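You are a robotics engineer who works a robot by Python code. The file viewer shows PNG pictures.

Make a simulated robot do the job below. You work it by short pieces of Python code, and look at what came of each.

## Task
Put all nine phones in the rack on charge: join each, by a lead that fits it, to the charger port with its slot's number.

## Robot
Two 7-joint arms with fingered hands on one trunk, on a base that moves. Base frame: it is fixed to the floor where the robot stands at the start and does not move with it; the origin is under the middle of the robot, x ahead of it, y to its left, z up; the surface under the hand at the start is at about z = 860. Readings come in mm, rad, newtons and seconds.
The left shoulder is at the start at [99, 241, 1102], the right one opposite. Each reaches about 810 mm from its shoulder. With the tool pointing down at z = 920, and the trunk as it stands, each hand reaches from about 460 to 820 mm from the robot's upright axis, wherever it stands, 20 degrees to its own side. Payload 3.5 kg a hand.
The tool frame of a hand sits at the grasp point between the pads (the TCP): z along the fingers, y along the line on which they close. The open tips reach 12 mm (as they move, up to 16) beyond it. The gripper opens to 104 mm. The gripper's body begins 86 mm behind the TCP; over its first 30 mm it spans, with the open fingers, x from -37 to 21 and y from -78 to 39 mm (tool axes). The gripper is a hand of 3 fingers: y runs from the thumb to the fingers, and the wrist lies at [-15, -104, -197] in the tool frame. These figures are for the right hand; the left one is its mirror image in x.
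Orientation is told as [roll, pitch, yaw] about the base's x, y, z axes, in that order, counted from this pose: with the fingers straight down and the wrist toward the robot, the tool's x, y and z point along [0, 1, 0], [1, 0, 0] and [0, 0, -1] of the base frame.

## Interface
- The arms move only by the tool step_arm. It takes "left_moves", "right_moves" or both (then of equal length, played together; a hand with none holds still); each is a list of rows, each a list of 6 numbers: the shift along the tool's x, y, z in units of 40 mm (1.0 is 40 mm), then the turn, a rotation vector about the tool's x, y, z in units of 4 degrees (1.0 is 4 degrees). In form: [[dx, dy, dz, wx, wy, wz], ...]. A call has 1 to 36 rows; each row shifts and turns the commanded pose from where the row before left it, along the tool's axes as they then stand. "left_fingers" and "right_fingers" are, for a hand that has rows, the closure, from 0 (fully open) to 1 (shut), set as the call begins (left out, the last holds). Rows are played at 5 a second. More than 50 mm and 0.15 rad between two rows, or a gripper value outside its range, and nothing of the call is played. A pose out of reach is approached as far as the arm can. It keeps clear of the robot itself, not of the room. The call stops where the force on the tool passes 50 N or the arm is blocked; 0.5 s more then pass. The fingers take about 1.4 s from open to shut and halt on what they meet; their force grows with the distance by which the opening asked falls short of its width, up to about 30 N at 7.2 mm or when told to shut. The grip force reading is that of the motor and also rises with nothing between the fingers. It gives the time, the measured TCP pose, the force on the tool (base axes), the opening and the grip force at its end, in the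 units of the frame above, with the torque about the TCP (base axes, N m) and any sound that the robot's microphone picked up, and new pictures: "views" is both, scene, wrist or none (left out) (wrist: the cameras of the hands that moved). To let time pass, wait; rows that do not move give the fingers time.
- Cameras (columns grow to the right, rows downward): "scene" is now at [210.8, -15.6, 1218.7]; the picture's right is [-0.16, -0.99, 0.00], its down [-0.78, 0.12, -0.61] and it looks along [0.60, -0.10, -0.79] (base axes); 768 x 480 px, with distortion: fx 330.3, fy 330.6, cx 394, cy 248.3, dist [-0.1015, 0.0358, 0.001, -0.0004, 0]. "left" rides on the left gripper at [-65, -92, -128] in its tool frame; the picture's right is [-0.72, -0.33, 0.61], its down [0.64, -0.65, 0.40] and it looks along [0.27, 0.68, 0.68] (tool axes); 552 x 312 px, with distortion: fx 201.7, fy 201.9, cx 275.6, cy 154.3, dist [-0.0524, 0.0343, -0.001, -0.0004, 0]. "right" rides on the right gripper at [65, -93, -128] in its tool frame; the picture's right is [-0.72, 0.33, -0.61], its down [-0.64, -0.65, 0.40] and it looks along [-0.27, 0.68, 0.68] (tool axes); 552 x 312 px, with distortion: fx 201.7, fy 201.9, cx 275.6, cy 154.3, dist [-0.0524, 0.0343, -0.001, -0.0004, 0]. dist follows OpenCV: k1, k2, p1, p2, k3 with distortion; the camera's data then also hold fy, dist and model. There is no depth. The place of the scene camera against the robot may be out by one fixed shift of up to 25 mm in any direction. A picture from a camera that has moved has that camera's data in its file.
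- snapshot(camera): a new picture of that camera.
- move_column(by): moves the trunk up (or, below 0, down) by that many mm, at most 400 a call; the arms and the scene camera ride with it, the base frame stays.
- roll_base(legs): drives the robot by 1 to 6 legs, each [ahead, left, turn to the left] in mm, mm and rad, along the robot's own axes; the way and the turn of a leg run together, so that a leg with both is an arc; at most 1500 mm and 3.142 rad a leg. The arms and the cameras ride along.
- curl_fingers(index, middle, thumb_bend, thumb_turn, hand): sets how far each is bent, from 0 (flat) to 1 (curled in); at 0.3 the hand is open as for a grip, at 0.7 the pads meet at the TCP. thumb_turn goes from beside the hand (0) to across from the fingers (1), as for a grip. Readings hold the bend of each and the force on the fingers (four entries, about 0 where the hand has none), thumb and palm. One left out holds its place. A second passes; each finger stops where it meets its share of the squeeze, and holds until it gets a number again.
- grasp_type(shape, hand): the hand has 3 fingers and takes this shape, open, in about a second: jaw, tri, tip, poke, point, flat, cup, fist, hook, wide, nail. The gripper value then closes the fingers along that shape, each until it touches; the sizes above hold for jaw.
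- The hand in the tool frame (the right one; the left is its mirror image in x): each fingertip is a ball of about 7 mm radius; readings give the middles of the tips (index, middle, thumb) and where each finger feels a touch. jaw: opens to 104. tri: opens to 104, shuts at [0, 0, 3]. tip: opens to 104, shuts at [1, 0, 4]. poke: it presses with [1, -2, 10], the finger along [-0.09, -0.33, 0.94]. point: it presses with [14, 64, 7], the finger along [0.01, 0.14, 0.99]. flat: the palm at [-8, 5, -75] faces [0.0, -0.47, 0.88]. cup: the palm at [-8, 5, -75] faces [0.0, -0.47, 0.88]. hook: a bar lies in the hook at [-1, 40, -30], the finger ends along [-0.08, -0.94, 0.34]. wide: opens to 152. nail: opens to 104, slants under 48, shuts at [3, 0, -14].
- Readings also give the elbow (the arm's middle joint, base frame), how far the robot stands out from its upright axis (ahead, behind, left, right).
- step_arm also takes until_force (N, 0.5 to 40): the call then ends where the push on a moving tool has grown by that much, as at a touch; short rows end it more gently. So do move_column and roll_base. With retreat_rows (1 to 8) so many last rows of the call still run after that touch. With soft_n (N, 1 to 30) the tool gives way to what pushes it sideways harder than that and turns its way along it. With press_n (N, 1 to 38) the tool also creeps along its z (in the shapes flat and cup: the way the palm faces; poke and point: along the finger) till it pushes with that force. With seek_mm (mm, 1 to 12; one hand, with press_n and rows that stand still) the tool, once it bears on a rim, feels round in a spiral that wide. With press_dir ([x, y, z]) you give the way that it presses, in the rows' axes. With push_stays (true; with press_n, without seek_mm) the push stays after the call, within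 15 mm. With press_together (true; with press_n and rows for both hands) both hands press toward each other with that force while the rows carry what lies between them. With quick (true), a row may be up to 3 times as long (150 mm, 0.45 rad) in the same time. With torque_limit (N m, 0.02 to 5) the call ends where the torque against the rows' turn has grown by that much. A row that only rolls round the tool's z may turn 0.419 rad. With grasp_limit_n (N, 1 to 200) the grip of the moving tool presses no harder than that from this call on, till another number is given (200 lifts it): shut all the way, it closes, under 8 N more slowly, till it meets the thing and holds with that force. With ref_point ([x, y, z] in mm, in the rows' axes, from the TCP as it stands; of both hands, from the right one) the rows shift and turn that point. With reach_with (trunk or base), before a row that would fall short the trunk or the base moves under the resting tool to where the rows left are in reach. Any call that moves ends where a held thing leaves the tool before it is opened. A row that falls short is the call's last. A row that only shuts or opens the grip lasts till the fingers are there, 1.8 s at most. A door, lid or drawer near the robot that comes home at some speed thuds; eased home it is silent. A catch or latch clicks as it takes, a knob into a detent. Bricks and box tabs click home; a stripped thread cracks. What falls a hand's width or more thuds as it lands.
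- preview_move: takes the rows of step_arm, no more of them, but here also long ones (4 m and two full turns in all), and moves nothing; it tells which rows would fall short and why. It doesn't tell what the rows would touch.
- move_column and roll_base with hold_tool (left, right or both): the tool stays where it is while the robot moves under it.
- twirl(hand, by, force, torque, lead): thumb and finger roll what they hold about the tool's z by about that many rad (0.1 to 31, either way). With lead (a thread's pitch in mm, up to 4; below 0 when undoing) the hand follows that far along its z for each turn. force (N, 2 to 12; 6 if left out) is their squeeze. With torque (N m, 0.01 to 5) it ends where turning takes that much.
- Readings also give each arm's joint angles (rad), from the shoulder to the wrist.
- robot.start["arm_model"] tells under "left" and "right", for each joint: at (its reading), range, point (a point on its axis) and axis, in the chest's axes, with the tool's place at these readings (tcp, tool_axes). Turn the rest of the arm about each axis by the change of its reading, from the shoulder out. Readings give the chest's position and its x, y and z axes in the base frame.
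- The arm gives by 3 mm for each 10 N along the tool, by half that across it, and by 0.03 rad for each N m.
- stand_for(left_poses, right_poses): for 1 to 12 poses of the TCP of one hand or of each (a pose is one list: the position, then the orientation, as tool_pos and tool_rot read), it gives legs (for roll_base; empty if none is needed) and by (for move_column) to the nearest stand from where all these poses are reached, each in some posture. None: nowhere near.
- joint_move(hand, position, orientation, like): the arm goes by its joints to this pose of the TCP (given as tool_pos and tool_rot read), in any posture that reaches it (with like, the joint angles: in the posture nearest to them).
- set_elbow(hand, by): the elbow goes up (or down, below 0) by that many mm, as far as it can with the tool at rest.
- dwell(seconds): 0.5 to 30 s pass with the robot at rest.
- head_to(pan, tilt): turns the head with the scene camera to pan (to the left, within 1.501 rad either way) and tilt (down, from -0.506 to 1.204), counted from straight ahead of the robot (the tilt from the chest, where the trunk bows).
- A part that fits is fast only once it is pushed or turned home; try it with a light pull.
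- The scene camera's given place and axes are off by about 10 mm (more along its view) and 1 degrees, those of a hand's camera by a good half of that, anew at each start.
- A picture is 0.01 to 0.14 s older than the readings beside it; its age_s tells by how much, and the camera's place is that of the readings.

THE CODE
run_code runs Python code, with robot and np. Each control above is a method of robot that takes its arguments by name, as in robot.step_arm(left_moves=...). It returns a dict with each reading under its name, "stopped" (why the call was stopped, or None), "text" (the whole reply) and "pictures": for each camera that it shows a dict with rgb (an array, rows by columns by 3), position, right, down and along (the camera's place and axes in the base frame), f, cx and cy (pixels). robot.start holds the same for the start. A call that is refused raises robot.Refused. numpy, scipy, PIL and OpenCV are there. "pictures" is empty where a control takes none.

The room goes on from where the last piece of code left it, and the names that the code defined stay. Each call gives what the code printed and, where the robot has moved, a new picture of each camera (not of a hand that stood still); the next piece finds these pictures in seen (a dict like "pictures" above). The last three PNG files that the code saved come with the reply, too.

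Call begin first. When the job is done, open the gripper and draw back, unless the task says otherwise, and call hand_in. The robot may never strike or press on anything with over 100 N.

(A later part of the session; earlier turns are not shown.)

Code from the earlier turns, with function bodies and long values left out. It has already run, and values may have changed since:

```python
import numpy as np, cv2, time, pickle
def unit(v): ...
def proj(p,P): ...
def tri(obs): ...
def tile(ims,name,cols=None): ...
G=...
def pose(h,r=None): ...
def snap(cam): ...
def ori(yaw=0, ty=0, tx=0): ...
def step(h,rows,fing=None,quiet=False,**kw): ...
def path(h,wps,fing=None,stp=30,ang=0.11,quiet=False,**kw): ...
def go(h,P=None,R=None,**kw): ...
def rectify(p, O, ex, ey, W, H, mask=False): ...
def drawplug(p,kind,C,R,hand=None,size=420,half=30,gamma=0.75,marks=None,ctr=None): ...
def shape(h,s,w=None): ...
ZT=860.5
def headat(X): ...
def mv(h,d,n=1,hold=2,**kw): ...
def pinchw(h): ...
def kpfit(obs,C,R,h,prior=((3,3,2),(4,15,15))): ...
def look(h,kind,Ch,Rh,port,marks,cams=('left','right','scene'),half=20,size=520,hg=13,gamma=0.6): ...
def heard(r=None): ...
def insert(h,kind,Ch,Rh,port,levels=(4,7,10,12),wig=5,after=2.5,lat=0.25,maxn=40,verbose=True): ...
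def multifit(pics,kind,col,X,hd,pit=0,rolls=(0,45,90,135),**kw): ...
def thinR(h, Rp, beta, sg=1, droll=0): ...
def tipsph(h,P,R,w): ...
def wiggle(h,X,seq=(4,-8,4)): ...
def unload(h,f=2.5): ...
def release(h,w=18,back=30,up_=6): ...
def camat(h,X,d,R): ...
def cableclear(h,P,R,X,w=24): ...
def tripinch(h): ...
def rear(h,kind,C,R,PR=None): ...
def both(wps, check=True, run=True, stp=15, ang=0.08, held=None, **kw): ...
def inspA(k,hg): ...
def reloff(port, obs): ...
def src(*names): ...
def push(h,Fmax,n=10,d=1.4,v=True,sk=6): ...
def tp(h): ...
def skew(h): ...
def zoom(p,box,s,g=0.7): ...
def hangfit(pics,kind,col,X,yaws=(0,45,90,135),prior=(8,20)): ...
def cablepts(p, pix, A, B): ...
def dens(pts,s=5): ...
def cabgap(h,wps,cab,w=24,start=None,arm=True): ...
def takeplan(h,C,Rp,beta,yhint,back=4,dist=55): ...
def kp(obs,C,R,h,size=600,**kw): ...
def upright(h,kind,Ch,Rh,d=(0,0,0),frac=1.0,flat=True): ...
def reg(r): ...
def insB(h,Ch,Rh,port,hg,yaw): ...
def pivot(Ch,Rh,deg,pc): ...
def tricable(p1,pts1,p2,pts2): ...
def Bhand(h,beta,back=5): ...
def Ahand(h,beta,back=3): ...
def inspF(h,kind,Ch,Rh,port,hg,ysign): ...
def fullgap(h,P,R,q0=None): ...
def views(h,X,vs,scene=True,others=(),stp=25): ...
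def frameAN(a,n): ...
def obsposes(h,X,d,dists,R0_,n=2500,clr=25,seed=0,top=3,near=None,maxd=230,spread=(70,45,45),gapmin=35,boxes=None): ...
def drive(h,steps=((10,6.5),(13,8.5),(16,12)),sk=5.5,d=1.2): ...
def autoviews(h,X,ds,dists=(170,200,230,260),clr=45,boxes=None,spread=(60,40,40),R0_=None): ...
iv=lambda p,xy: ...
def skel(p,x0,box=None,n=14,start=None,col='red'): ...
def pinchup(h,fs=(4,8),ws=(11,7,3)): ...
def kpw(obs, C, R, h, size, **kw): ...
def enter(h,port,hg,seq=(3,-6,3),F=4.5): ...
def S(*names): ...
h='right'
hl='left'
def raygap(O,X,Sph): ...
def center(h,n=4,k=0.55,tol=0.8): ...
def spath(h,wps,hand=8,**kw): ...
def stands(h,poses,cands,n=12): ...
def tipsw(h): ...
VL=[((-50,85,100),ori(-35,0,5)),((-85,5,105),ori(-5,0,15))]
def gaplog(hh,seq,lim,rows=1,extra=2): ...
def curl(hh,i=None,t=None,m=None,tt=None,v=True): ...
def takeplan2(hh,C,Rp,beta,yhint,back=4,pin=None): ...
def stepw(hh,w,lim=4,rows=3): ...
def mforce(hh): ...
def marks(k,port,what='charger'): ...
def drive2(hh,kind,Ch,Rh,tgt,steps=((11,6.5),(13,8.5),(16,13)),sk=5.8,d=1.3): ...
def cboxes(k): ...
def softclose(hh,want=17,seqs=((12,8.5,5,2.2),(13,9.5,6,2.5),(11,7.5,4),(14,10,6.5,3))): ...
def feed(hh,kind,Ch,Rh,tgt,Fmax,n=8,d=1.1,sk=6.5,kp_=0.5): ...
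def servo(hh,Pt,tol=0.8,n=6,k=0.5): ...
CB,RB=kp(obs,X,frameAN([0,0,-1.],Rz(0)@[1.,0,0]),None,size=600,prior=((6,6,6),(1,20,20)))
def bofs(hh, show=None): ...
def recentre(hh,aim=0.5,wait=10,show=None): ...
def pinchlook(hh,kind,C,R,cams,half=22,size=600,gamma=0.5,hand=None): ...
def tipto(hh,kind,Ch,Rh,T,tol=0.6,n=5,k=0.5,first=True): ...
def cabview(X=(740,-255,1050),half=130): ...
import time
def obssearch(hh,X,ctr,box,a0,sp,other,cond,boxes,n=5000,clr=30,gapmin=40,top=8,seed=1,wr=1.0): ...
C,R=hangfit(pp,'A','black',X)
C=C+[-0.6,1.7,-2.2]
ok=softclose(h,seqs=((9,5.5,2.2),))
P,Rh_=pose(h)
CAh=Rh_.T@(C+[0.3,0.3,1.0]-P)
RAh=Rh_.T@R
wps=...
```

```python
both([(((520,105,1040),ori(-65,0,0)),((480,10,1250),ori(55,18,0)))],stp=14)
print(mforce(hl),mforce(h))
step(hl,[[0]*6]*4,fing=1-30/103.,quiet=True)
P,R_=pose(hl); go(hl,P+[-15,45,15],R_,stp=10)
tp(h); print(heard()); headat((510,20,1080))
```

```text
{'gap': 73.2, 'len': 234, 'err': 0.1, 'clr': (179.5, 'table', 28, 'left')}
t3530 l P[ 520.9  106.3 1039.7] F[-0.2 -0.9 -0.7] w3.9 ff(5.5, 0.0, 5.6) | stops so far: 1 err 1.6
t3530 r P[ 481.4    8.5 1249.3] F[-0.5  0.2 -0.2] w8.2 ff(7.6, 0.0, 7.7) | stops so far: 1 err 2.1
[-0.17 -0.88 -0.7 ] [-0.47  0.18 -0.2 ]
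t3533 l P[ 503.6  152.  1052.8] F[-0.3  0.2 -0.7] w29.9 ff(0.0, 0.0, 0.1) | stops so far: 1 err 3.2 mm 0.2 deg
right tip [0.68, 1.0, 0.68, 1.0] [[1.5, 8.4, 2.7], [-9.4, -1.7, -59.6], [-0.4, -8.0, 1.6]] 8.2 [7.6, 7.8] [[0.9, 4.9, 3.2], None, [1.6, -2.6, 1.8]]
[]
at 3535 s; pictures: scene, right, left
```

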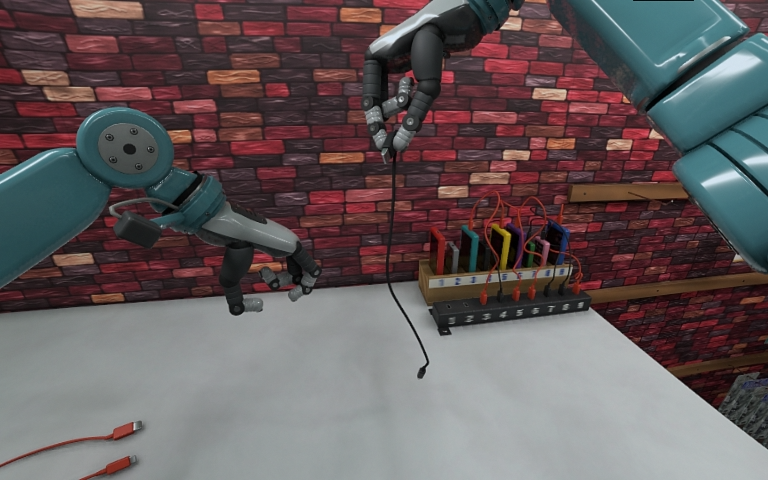

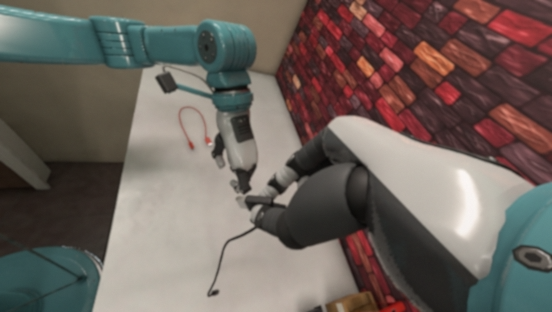

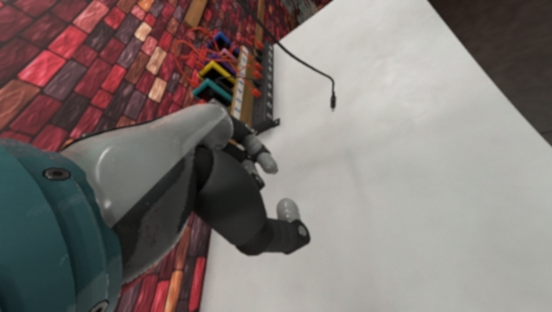

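```python
shape(hl,'tip',24); reg(robot.dwell(seconds=8))
ps=[snap('scene'),snap('left'),snap('right')]
tile([zoom(ps[0],(340,230,500,400),3.5),zoom(ps[1],(260,20,420,190),3.5),zoom(ps[2],(140,142,300,312),3.5)],'a.png',3)
print(VL)
```

```text
[((-50, 85, 100), array([[ 0.57,  0.82, -0.07],
       [ 0.82, -0.57,  0.05],
       [ 0.  , -0.09, -1.  ]])), ((-85, 5, 105), array([[ 0.09,  0.96, -0.26],
       [ 1.  , -0.08,  0.02],
       [ 0.  , -0.26, -0.97]]))]
at 3553 s; pictures: scene, left, a.png
```

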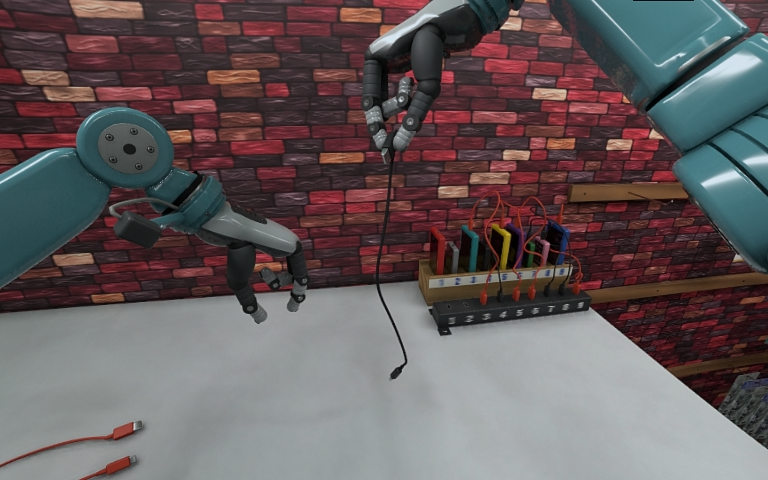

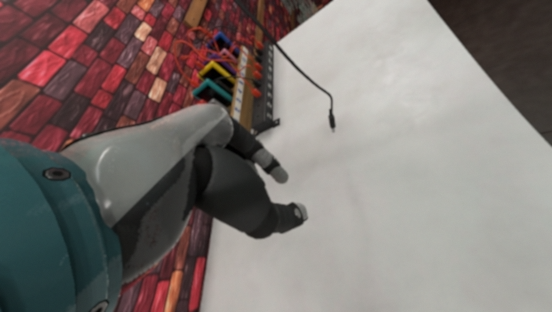

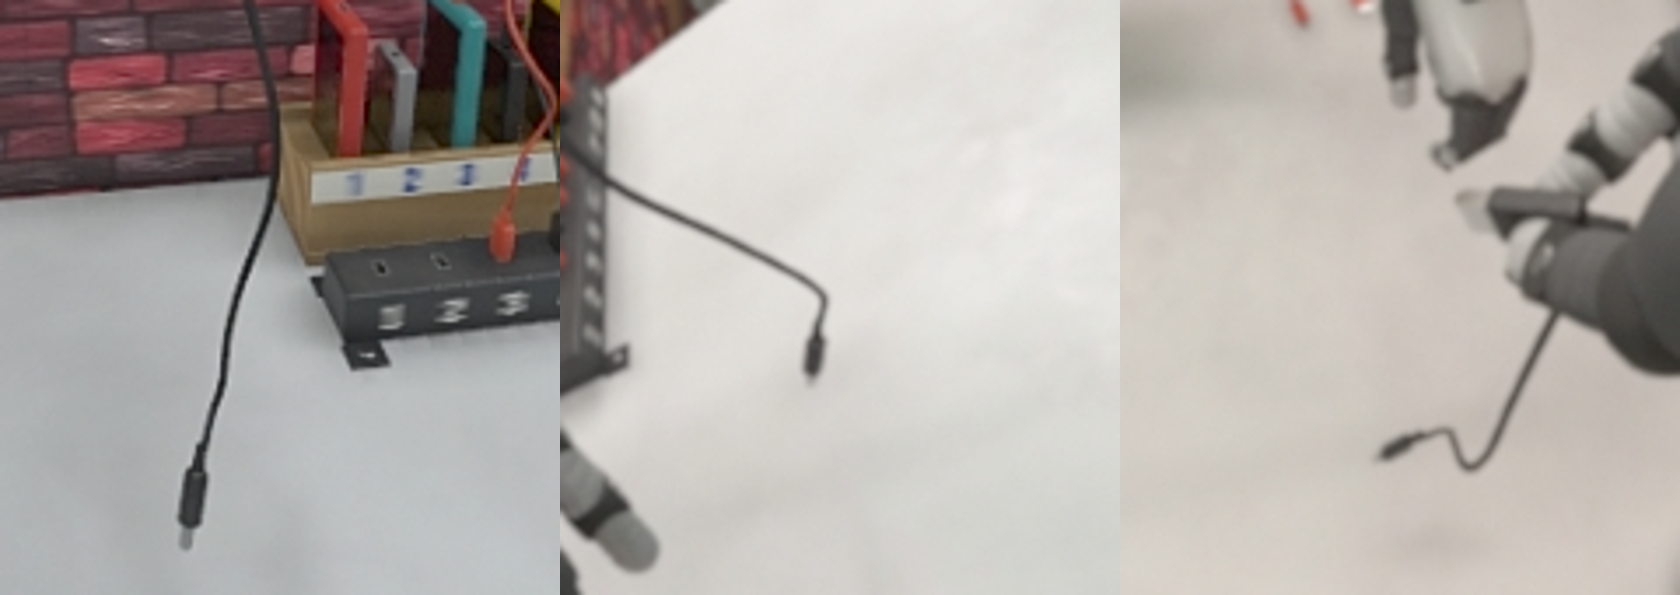

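```python
reg(robot.dwell(seconds=20))
ims=[]
for i in range(4):
    q=snap('scene'); ims.append(zoom(q,(340,230,460,400),3.5)); reg(robot.dwell(seconds=0.5))
tile(ims,'a.png',4); print(G.r['t'] if 't' in G.r else '')
```

```text
3581.8
at 3582 s; pictures: scene, a.png
```

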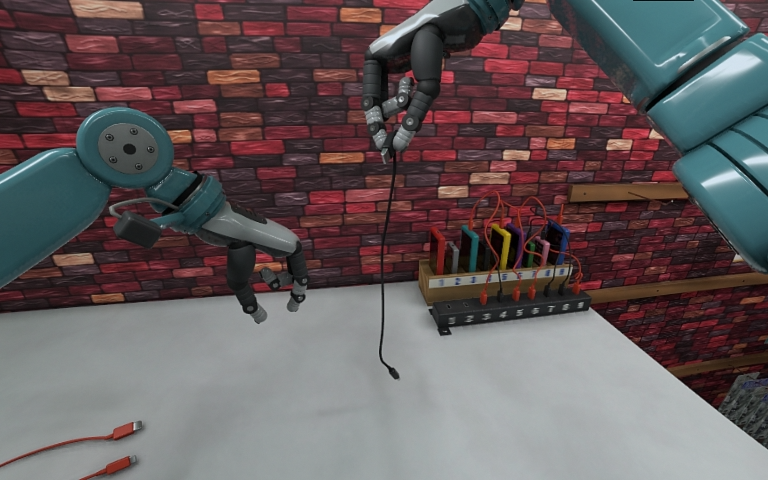

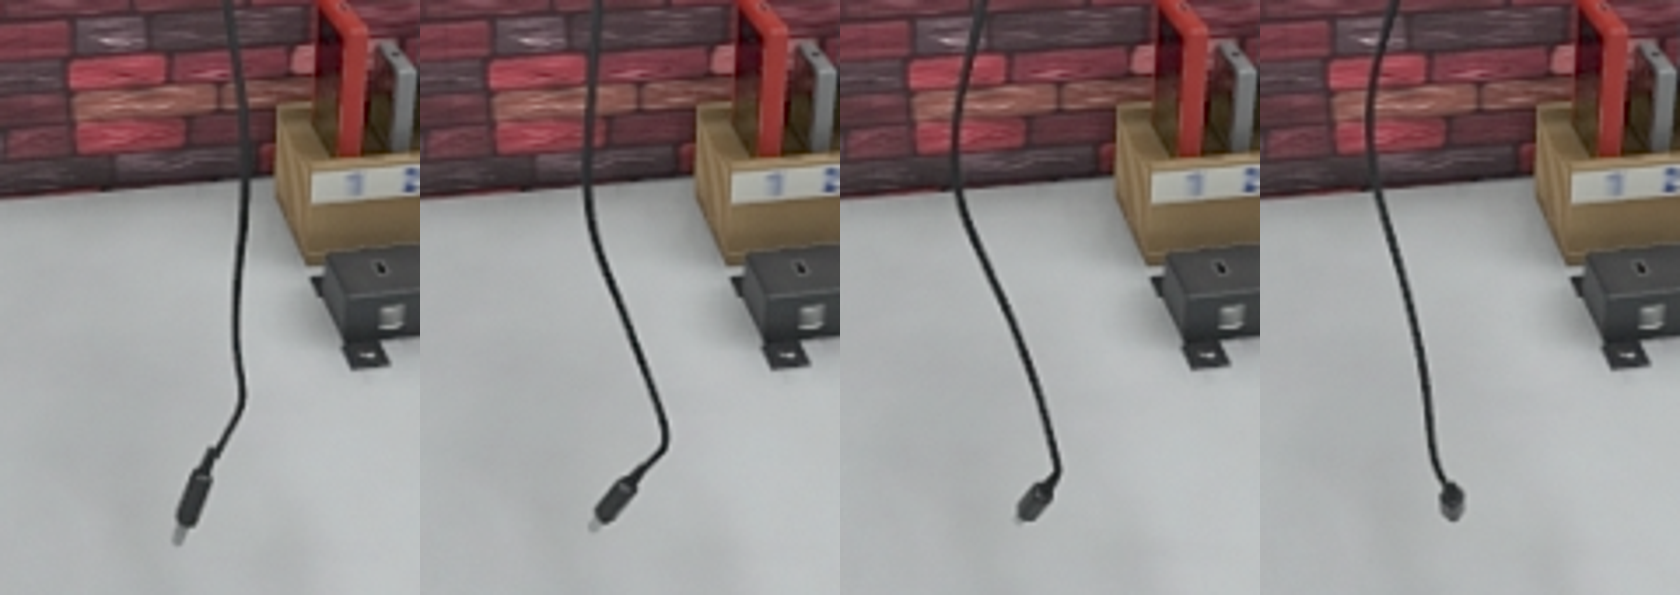

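```python
X=tri([(ps[0],(340+195/3.5,230+497/3.5)),(ps[1],(260+255/3.5,20+355/3.5)),(ps[2],(140+283/3.5,142+447/3.5))]); print(X)
X=X[0]; P,R_=pose(h); dz=X[2]-18-ZT+6; print(dz)
print(fullgap(h,P-[0,0,dz],R_))
go(h,P-[0,0,dz],R_,stp=8); reg(robot.dwell(seconds=4))
ims=[]
for i in range(3):
    q=snap('scene'); ims.append(drawplug(q,None,np.r_[X[:2],ZT+40],RB,None,half=60,size=500)); reg(robot.dwell(seconds=0.6))
tile(ims,'a.png',4)
```

```text
(array([495.32,   3.82, 936.23]), [array([-0.4,  0.6]), array([-2.6,  0.6]), array([-1.8,  0.8])])
63.727623620227746
(91.4, np.float64(0.0))
t3588 r P[ 479.2   10.1 1186.1] F[-0.1 -1.2  0.3] w7.7 ff(8.1, 0.1, 8.1) | stops so far: 1 err 2.6 mm 0.1 deg
at 3597 s; pictures: scene, right, a.png
```

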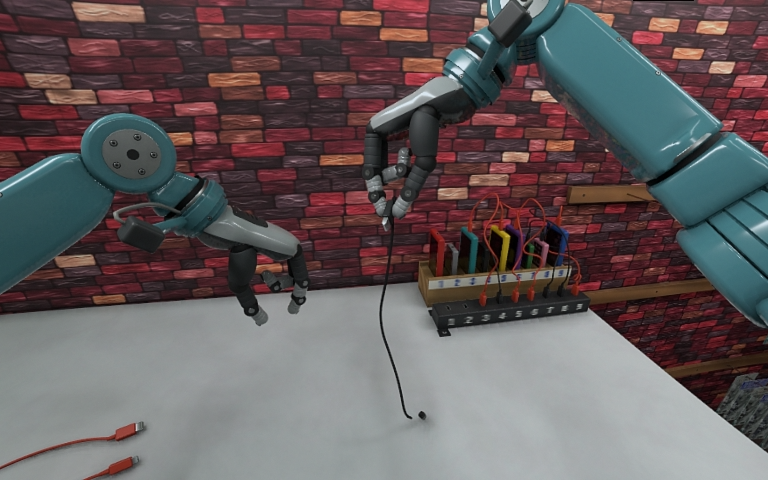

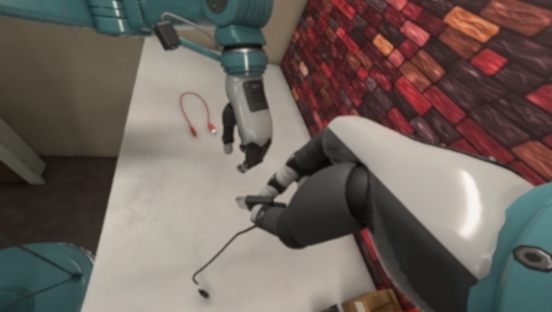

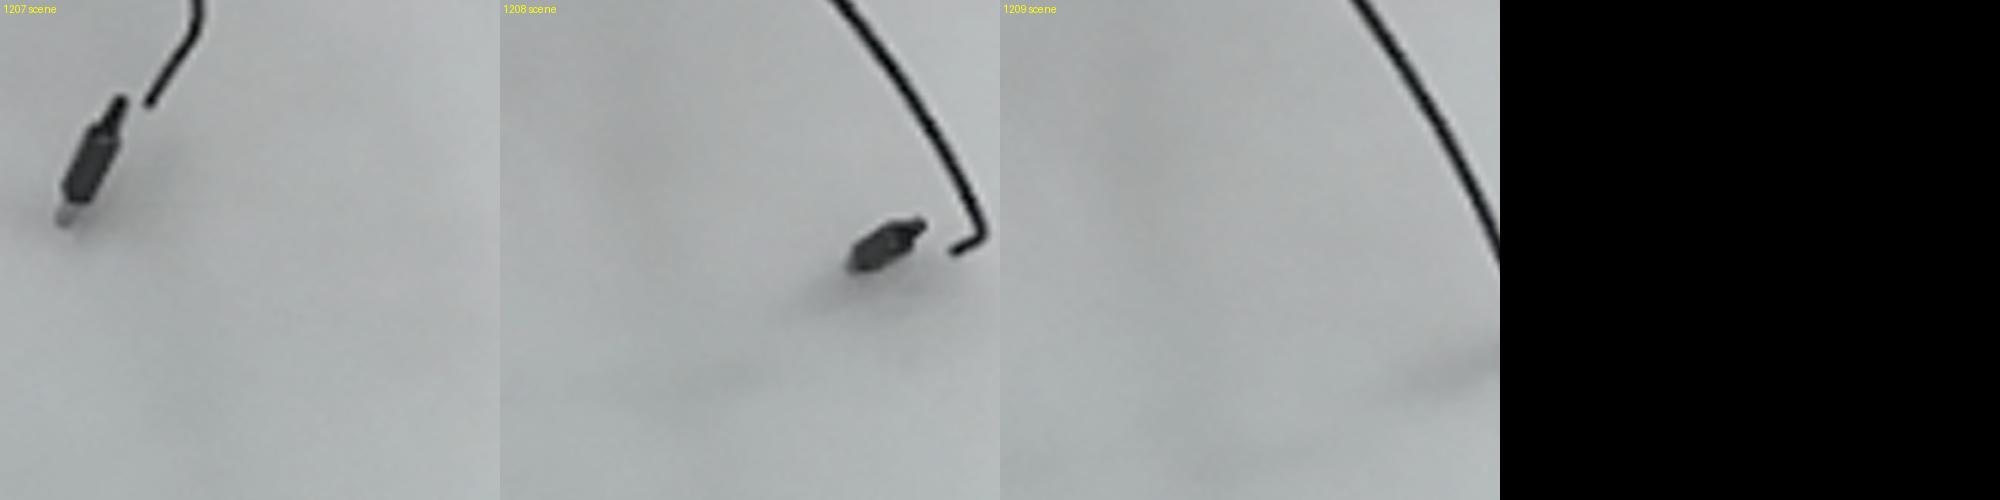

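```python
P,R_=pose(h); print(fullgap(h,P-[0,0,45],R_),heard())
go(h,P-[0,0,45],R_,stp=8); reg(robot.dwell(seconds=4)); print(heard())
ims=[]
for i in range(3):
    q=snap('scene'); ims.append(drawplug(q,None,np.r_[X[:2],ZT+20],RB,None,half=130,size=600)); reg(robot.dwell(seconds=0.6))
tile(ims,'a.png',3)
```

```text
(76.0, np.float64(0.1)) []
t3602 r P[ 481.7    9.8 1141.2] F[-0.2 -0.2  1. ] w8.2 ff(8.3, 0.1, 8.4) | stops so far: 1 err 2.4 mm 0.2 deg
[]
at 3611 s; pictures: scene, right, a.png
```

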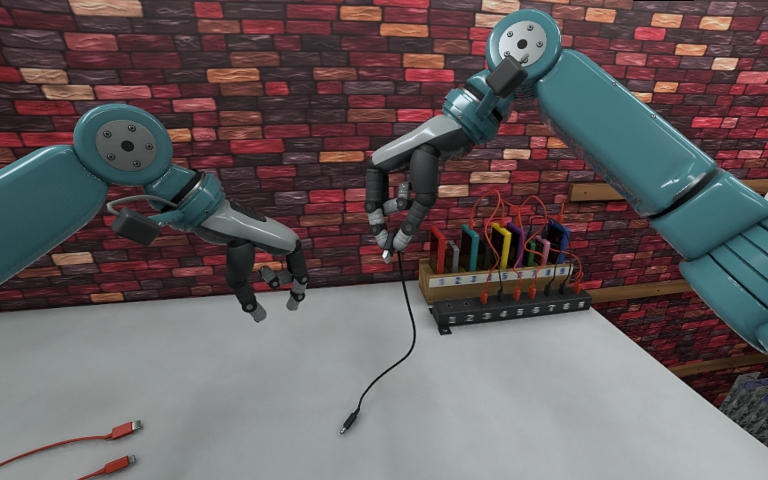

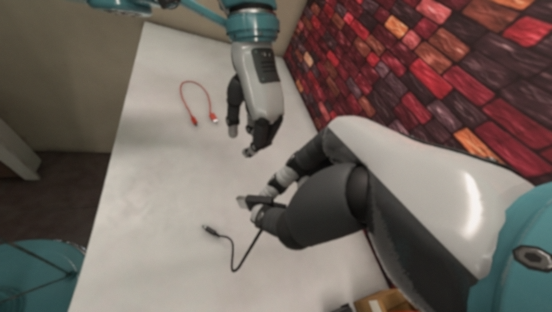

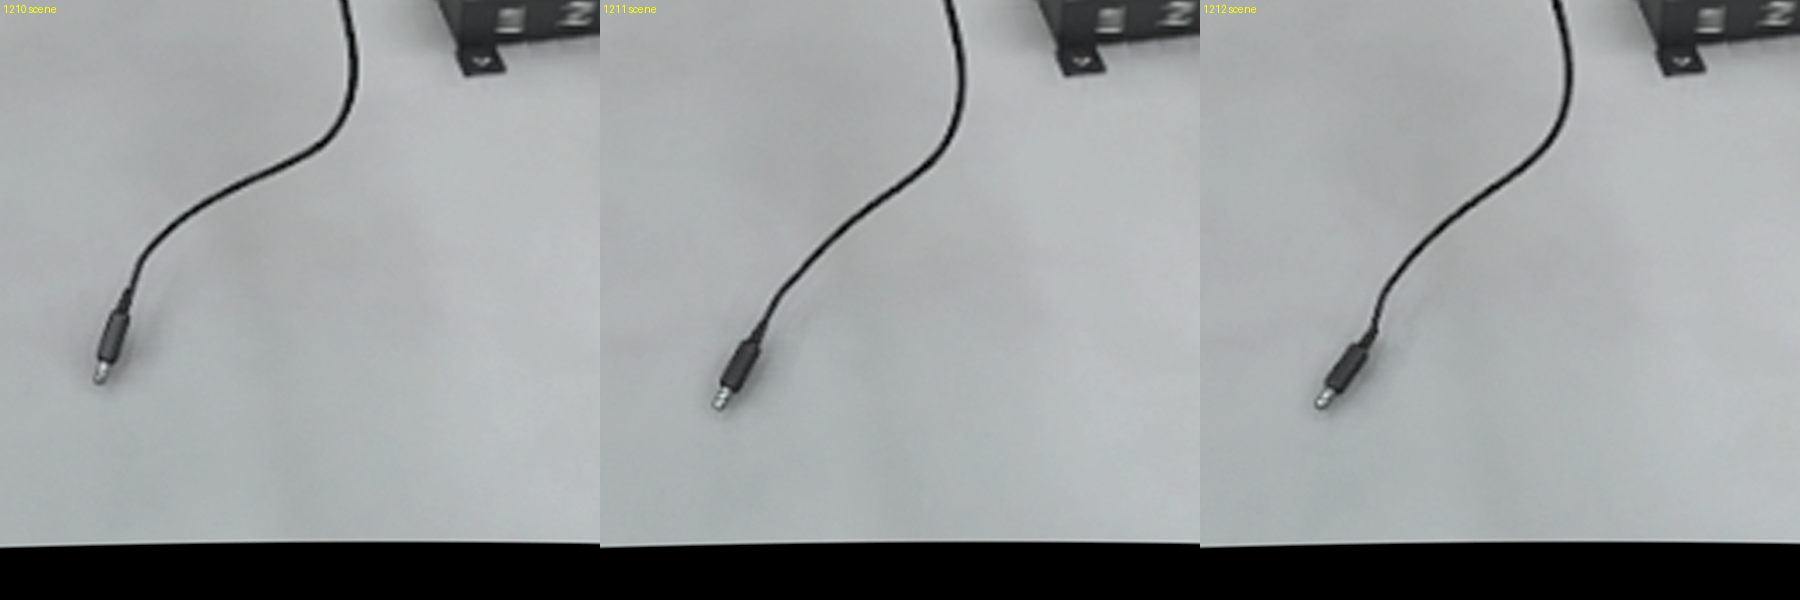

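```python
ims=[]
for i in range(6):
    reg(robot.dwell(seconds=3)); q=snap('scene'); ims.append(drawplug(q,None,np.r_[X[:2]+[0,20],ZT+20],RB,None,half=110,size=400))
tile(ims,'a.png',3)
```

```text
at 3629 s; pictures: scene, right, a.png
```

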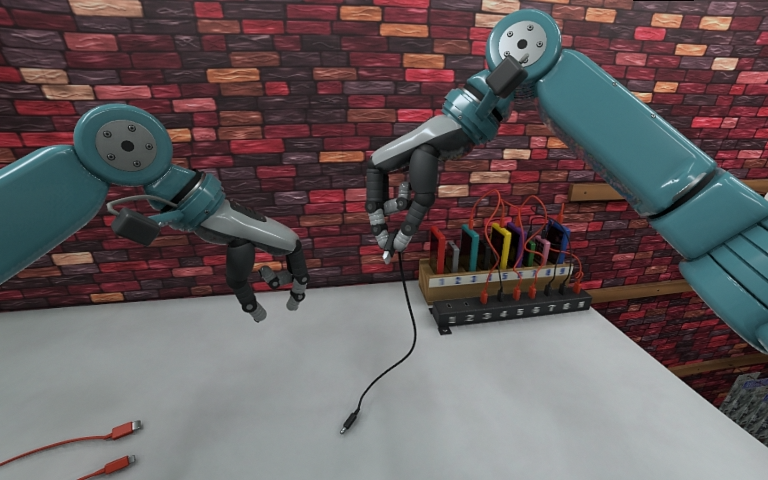

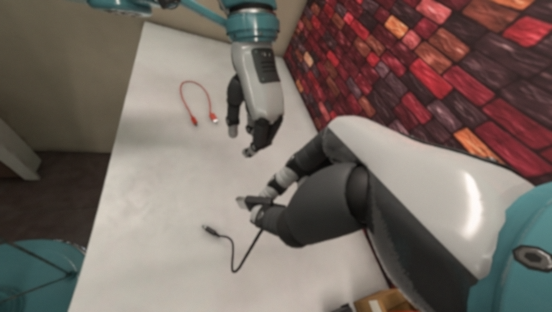

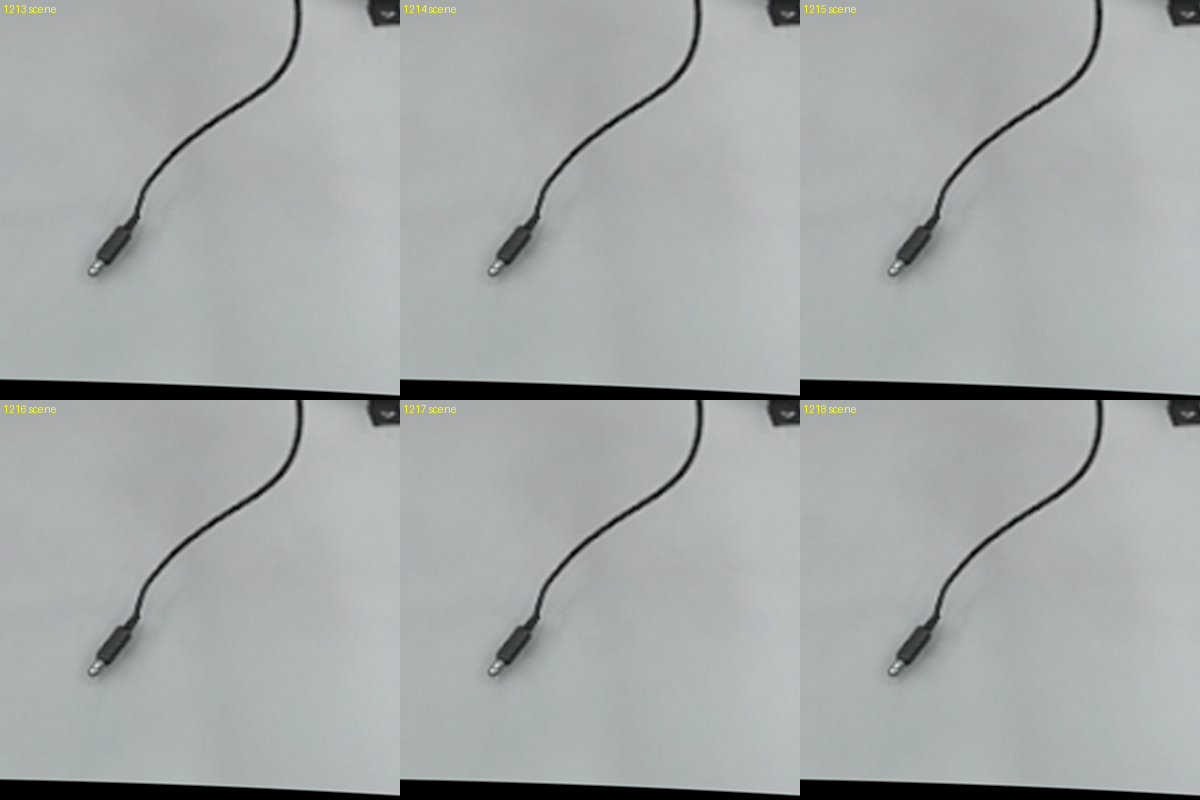

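```python
P,R_=pose(hl); go(hl,P+[-20,50,0],R_,stp=15,quiet=True)
P,R_=pose(h)
path(h,[((455,45,1175),R_),((455,48,1205),R_)],stp=4,quiet=True); reg(robot.dwell(seconds=2))
go(h,(455,48,1275),R_,stp=5); reg(robot.dwell(seconds=4))
ims=[]
for i in range(4):
    q=snap('scene'); ims.append(drawplug(q,None,np.array([475,42,985.]),RB,None,half=70,size=450)); reg(robot.dwell(seconds=0.7))
tile(ims,'a.png',4)
```

```text
t3641 r P[ 454.2   48.9 1275.4] F[ 0.9  0.9 -0.1] w6.5 ff(8.1, 0.1, 8.2) | stops so far: 1 err 1.3 mm 0.1 deg
at 3651 s; pictures: scene, right, left, a.png
```

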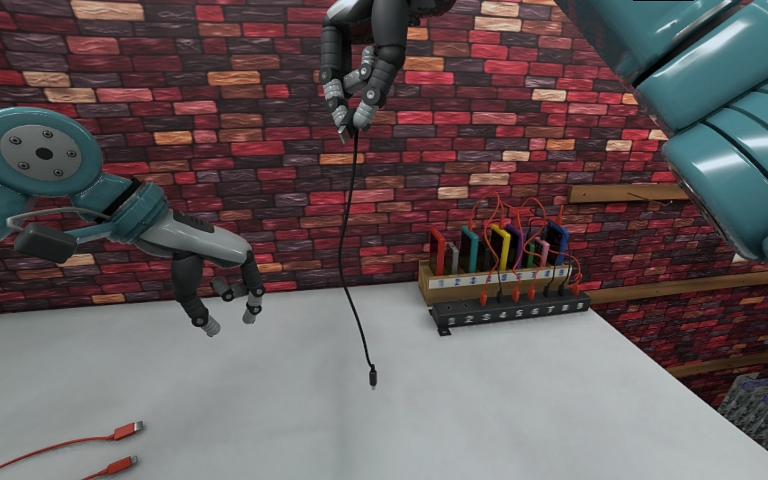

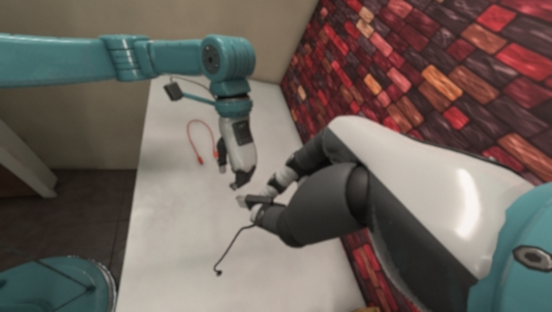

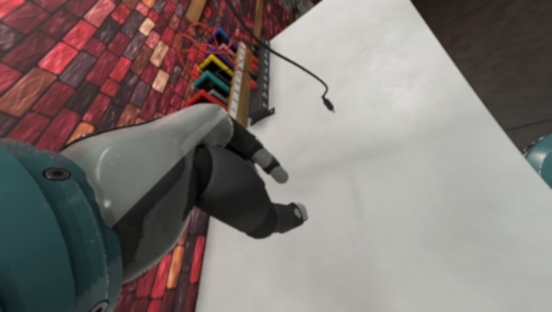

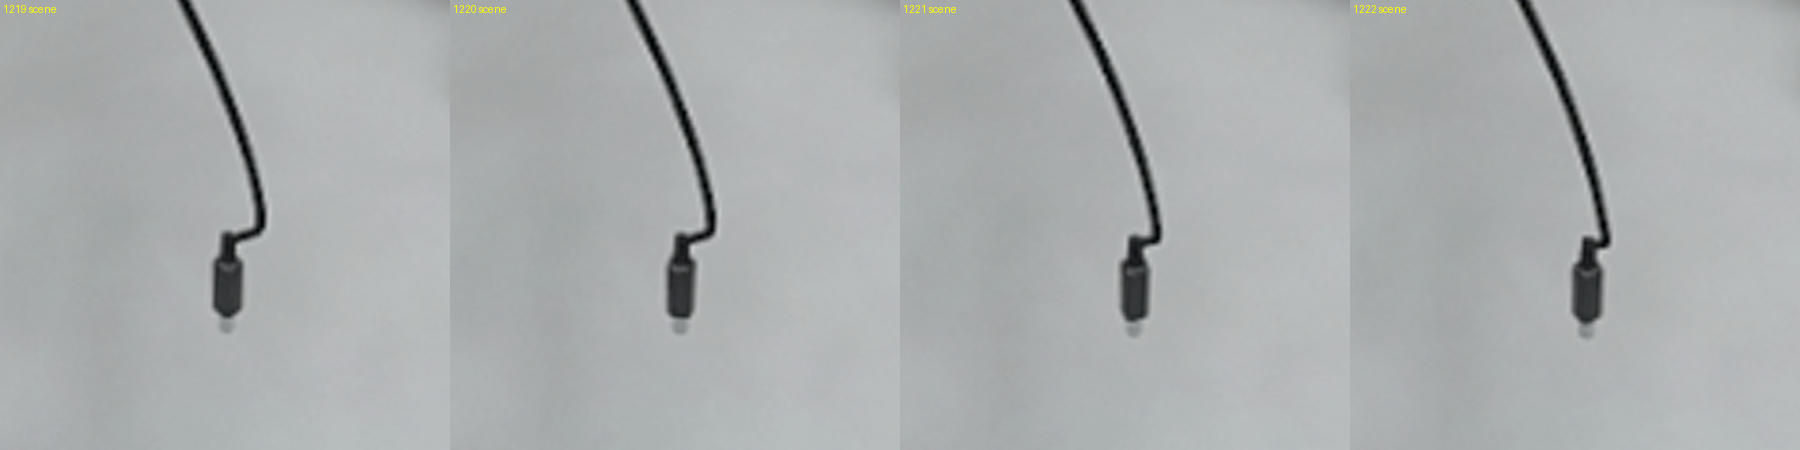

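```python
ims=[];im2=[]
for i in range(5):
    reg(robot.dwell(seconds=4)); q=snap('scene'); q2=snap('left')
    ims.append(drawplug(q,None,np.array([475,42,985.]),RB,None,half=70,size=380)); im2.append(drawplug(q2,None,np.array([475,42,985.]),RB,None,half=70,size=380))
tile(ims+im2,'a.png',5)
```

```text
at 3677 s; pictures: scene, a.png
```

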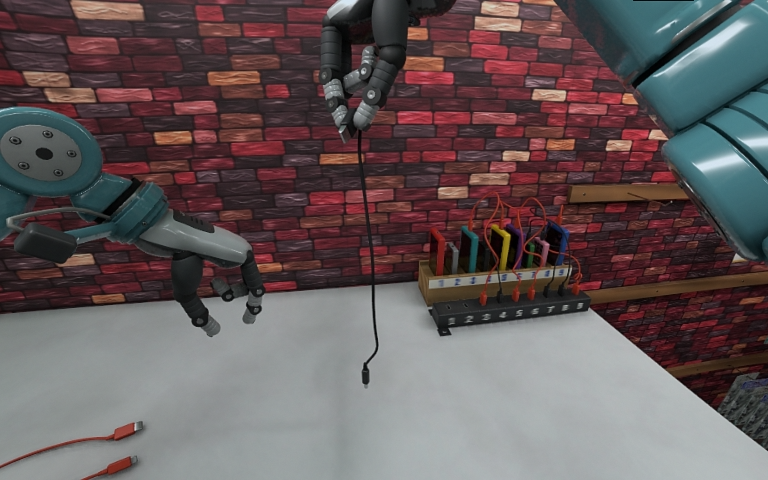

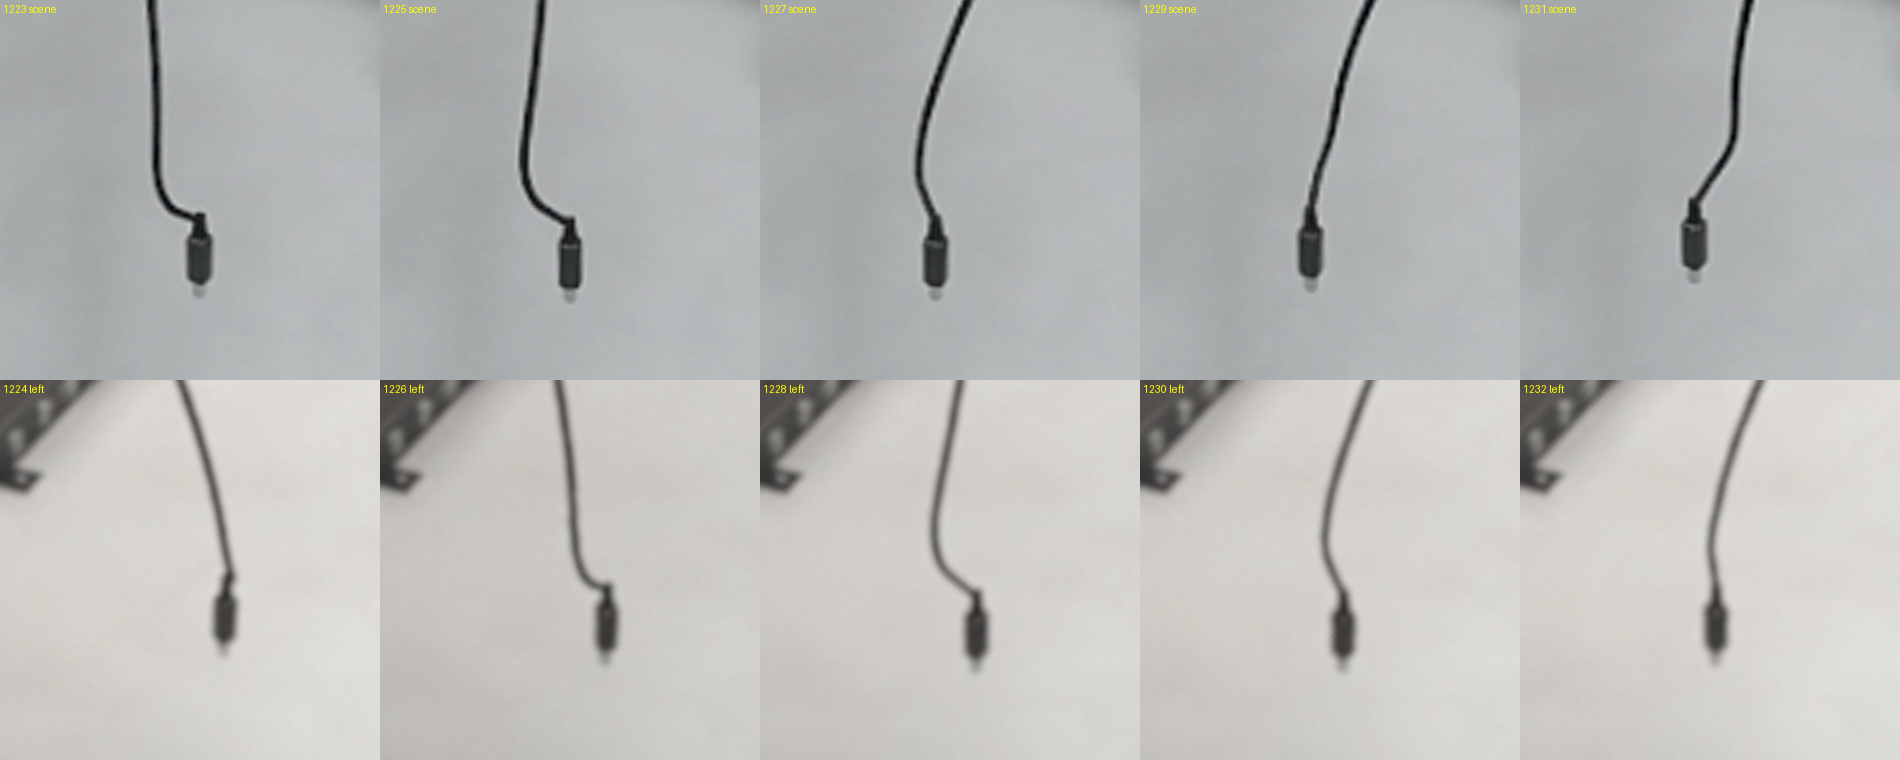

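```python
ims=[]
for i in range(10):
    reg(robot.dwell(seconds=9)); q=snap('scene')
    ims.append(drawplug(q,None,np.array([475,42,985.]),RB,None,half=70,size=380))
tile(ims,'a.png',5); tp(h); print(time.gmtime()[3:5])
```

```text
right tip [0.69, 1.0, 0.68, 1.0] [[2.3, 9.0, 4.5], [-9.4, -1.7, -59.6], [1.4, -8.4, 1.9]] 6.8 [8.4, 8.4] [[2.1, 4.6, 2.6], None, [1.0, -3.1, 2.9]]
(6, 9)
at 3775 s; pictures: scene, a.png
```

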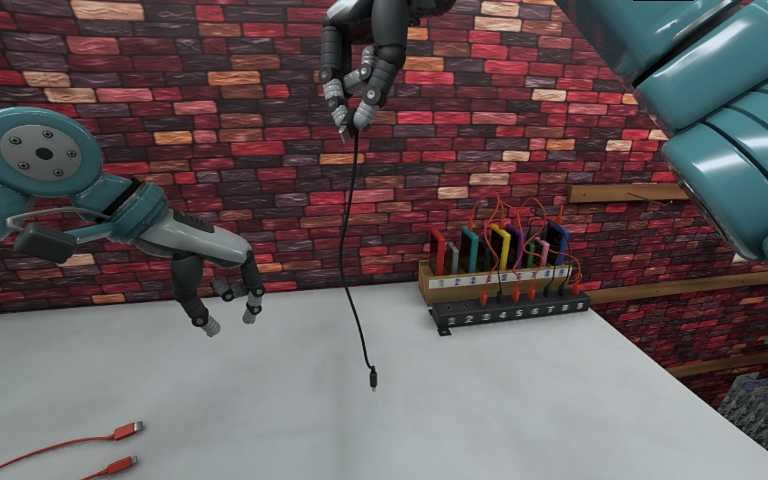

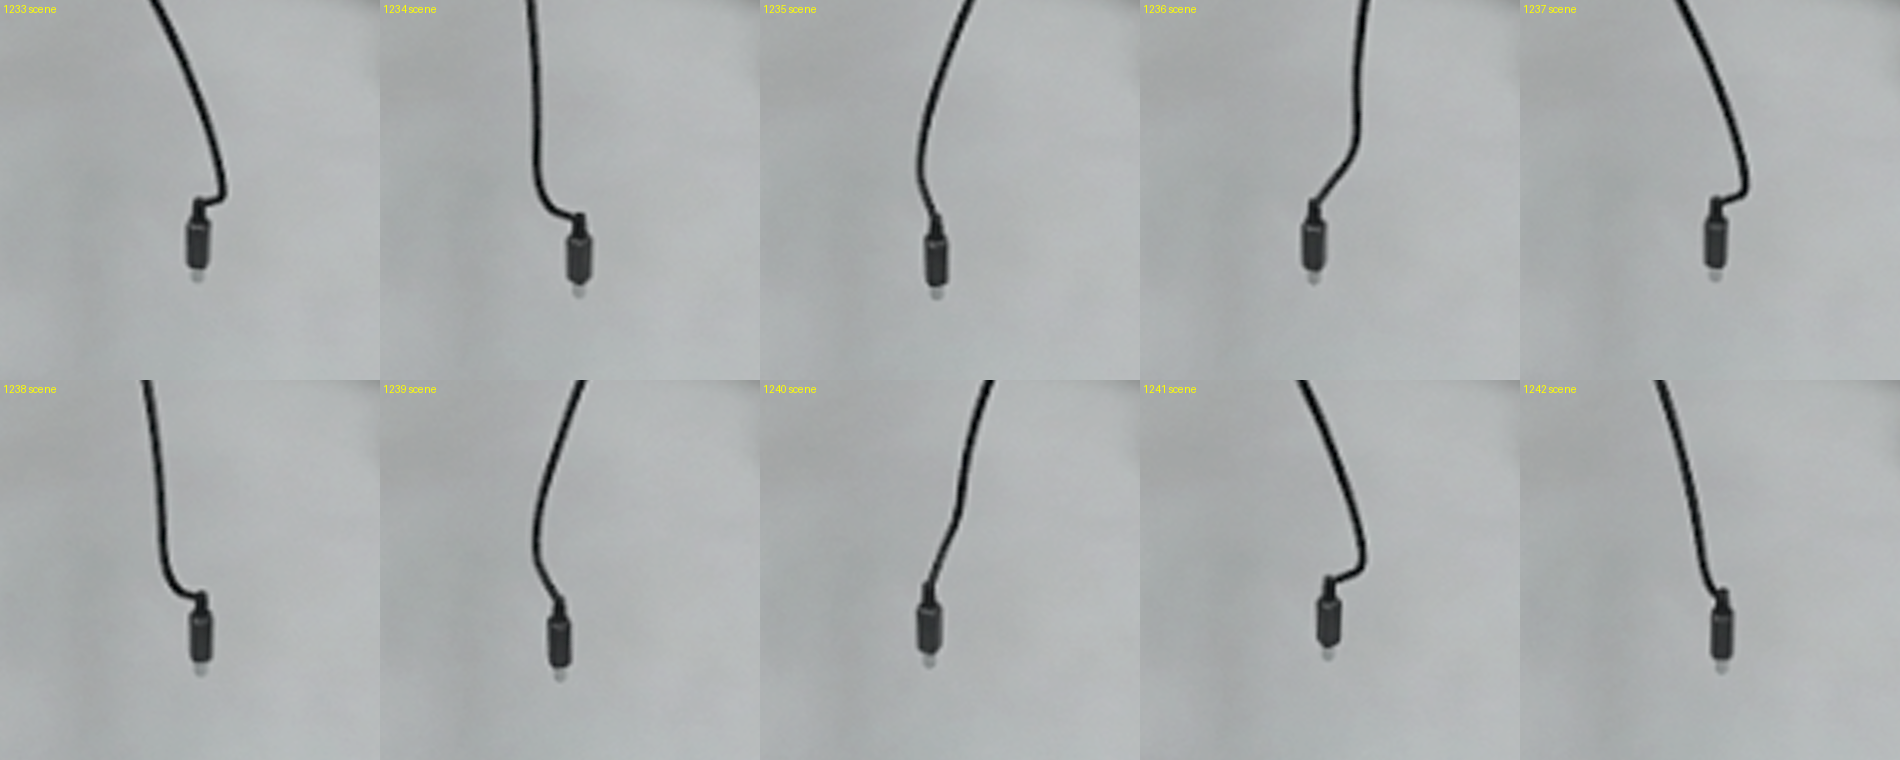

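```python
import cv2
def blob(q,X,half=22,s=8,op=4.4,thr=0.5):
    v=unit(X-q['position']); up=np.array([0,0,1.]) if abs(v[2])<0.93 else np.array([1.,0,0]); ex=unit(np.cross(v,up)); ey=np.cross(v,ex)
    a=rectify(q,X-ex*half-ey*half,ex/s,ey/s,2*half*s,2*half*s).astype(float).mean(2)
    bg=np.percentile(a,70); fg=np.percentile(a,2); m=(a<fg+(bg-fg)*thr).astype(np.uint8); k=int(op*s)|1
    m=cv2.morphologyEx(m,cv2.MORPH_OPEN,cv2.getStructuringElement(cv2.MORPH_ELLIPSE,(k,k)))
    n,lab,st,cen=cv2.connectedComponentsWithStats(m)
    if n<2: return None
    i=1+np.argmin(np.linalg.norm(cen[1:]-half*s,axis=1)); c=cen[i]+0.5
    return proj(q,X+ex*(c[0]/s-half)+ey*(c[1]/s-half))
X0=np.array([470,45,962.])
q=snap('scene'); q2=snap('left')
X0=tri([(q,blob(q,X0,half=35)),(q2,blob(q2,X0,half=35))]); print(X0); X0=X0[0]
pp=views(hl,X0,VL[:1],scene=False)
print([k for k in pp[0].keys()])
```

```text
(array([462.46,  38.83, 966.27]), [array([ 0., -0.]), array([0., 0.])])
view [516. 129. 921.] cable 79.8 gap (145.6, np.float64(0.0)) (58.7, 'table', 28) 0.0 True
['position', 'right', 'down', 'along', 'f', 'cx', 'cy', 'fy', 'dist', 'model', 'age_s', 'rgb', 'cam', 'base', 'tools', 'id', 'tips', 'raw']
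at 3778 s; pictures: scene, left
```

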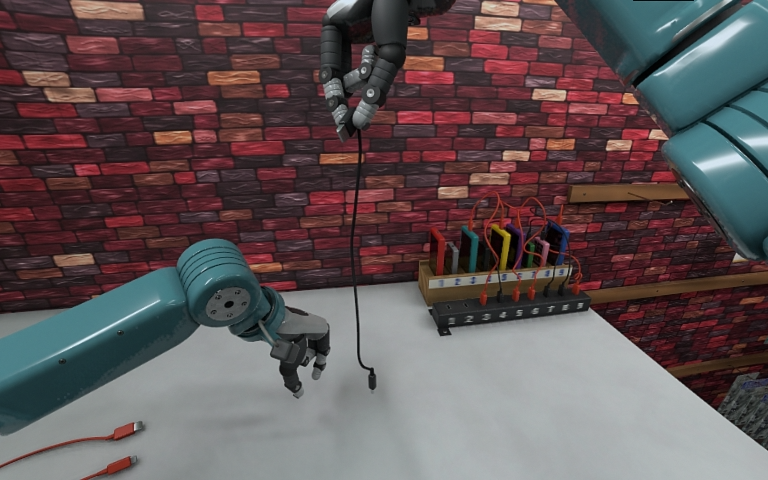

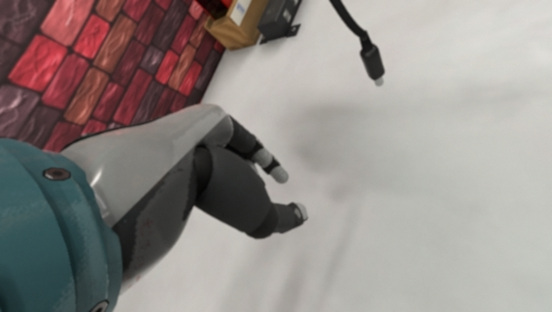

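```python
def now(): return float(G.r['t'])
tr=[]; ims=[]
for i in range(14):
    reg(robot.dwell(seconds=2.0)); q=snap('scene'); t1=now(); q2=snap('left'); t2=now()
    Y,rs=tri([(q,blob(q,X0,half=30)),(q2,blob(q2,X0,half=30))]); tr.append(((t1+t2)/2,*Y)); print(round(tr[-1][0],1),Y.round(1),rs)
    if i%2==0: ims.append(drawplug(q2,None,X0+[0,0,20],RB,None,half=50,size=280)); ims.append(drawplug(q,None,X0+[0,0,20],RB,None,half=50,size=280))
tile(ims[0::2]+ims[1::2],'a.png',7)
```

```text
3780.4 [459.3  42.  965.8] [array([ 0., -0.]), array([0., 0.])]
3783.6 [459.2  45.4 966.2] [array([ 0.1, -0.2]), array([0.3, 0.3])]
3787.1 [460.6  47.9 966.2] [array([ 0.1, -0.2]), array([0.3, 0.3])]
3789.1 [463.   49.1 965.9] [array([ 0.1, -0.3]), array([0.4, 0.4])]
3792.6 [466.5  49.4 966. ] [array([ 0.1, -0.2]), array([0.3, 0.3])]
3796.2 [468.7  48.5 966.4] [array([ 0.1, -0.2]), array([0.3, 0.3])]
3799.6 [470.8  46.1 966.3] [array([ 0., -0.]), array([0., 0.])]
3803.2 [470.8  43.6 967. ] [array([ 0. , -0.2]), array([0.3, 0.2])]
3806.7 [469.4  40.2 966.8] [array([ 0. , -0.1]), array([0.2, 0.2])]
3810.2 [467.8  38.7 966.7] [array([-0.,  0.]), array([-0., -0.])]
3812.3 [465.1  38.2 966.7] [array([ 0., -0.]), array([0., 0.])]
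3815.8 [461.9  39.7 967. ] [array([ 0.1, -0.2]), array([0.4, 0.4])]
3819.3 [460.7  41.9 965.8] [array([-0.,  0.]), array([-0., -0.])]
3822.9 [460.1  45.6 966. ] [array([ 0.1, -0.2]), array([0.3, 0.3])]
at 3824 s; pictures: scene, a.png
```

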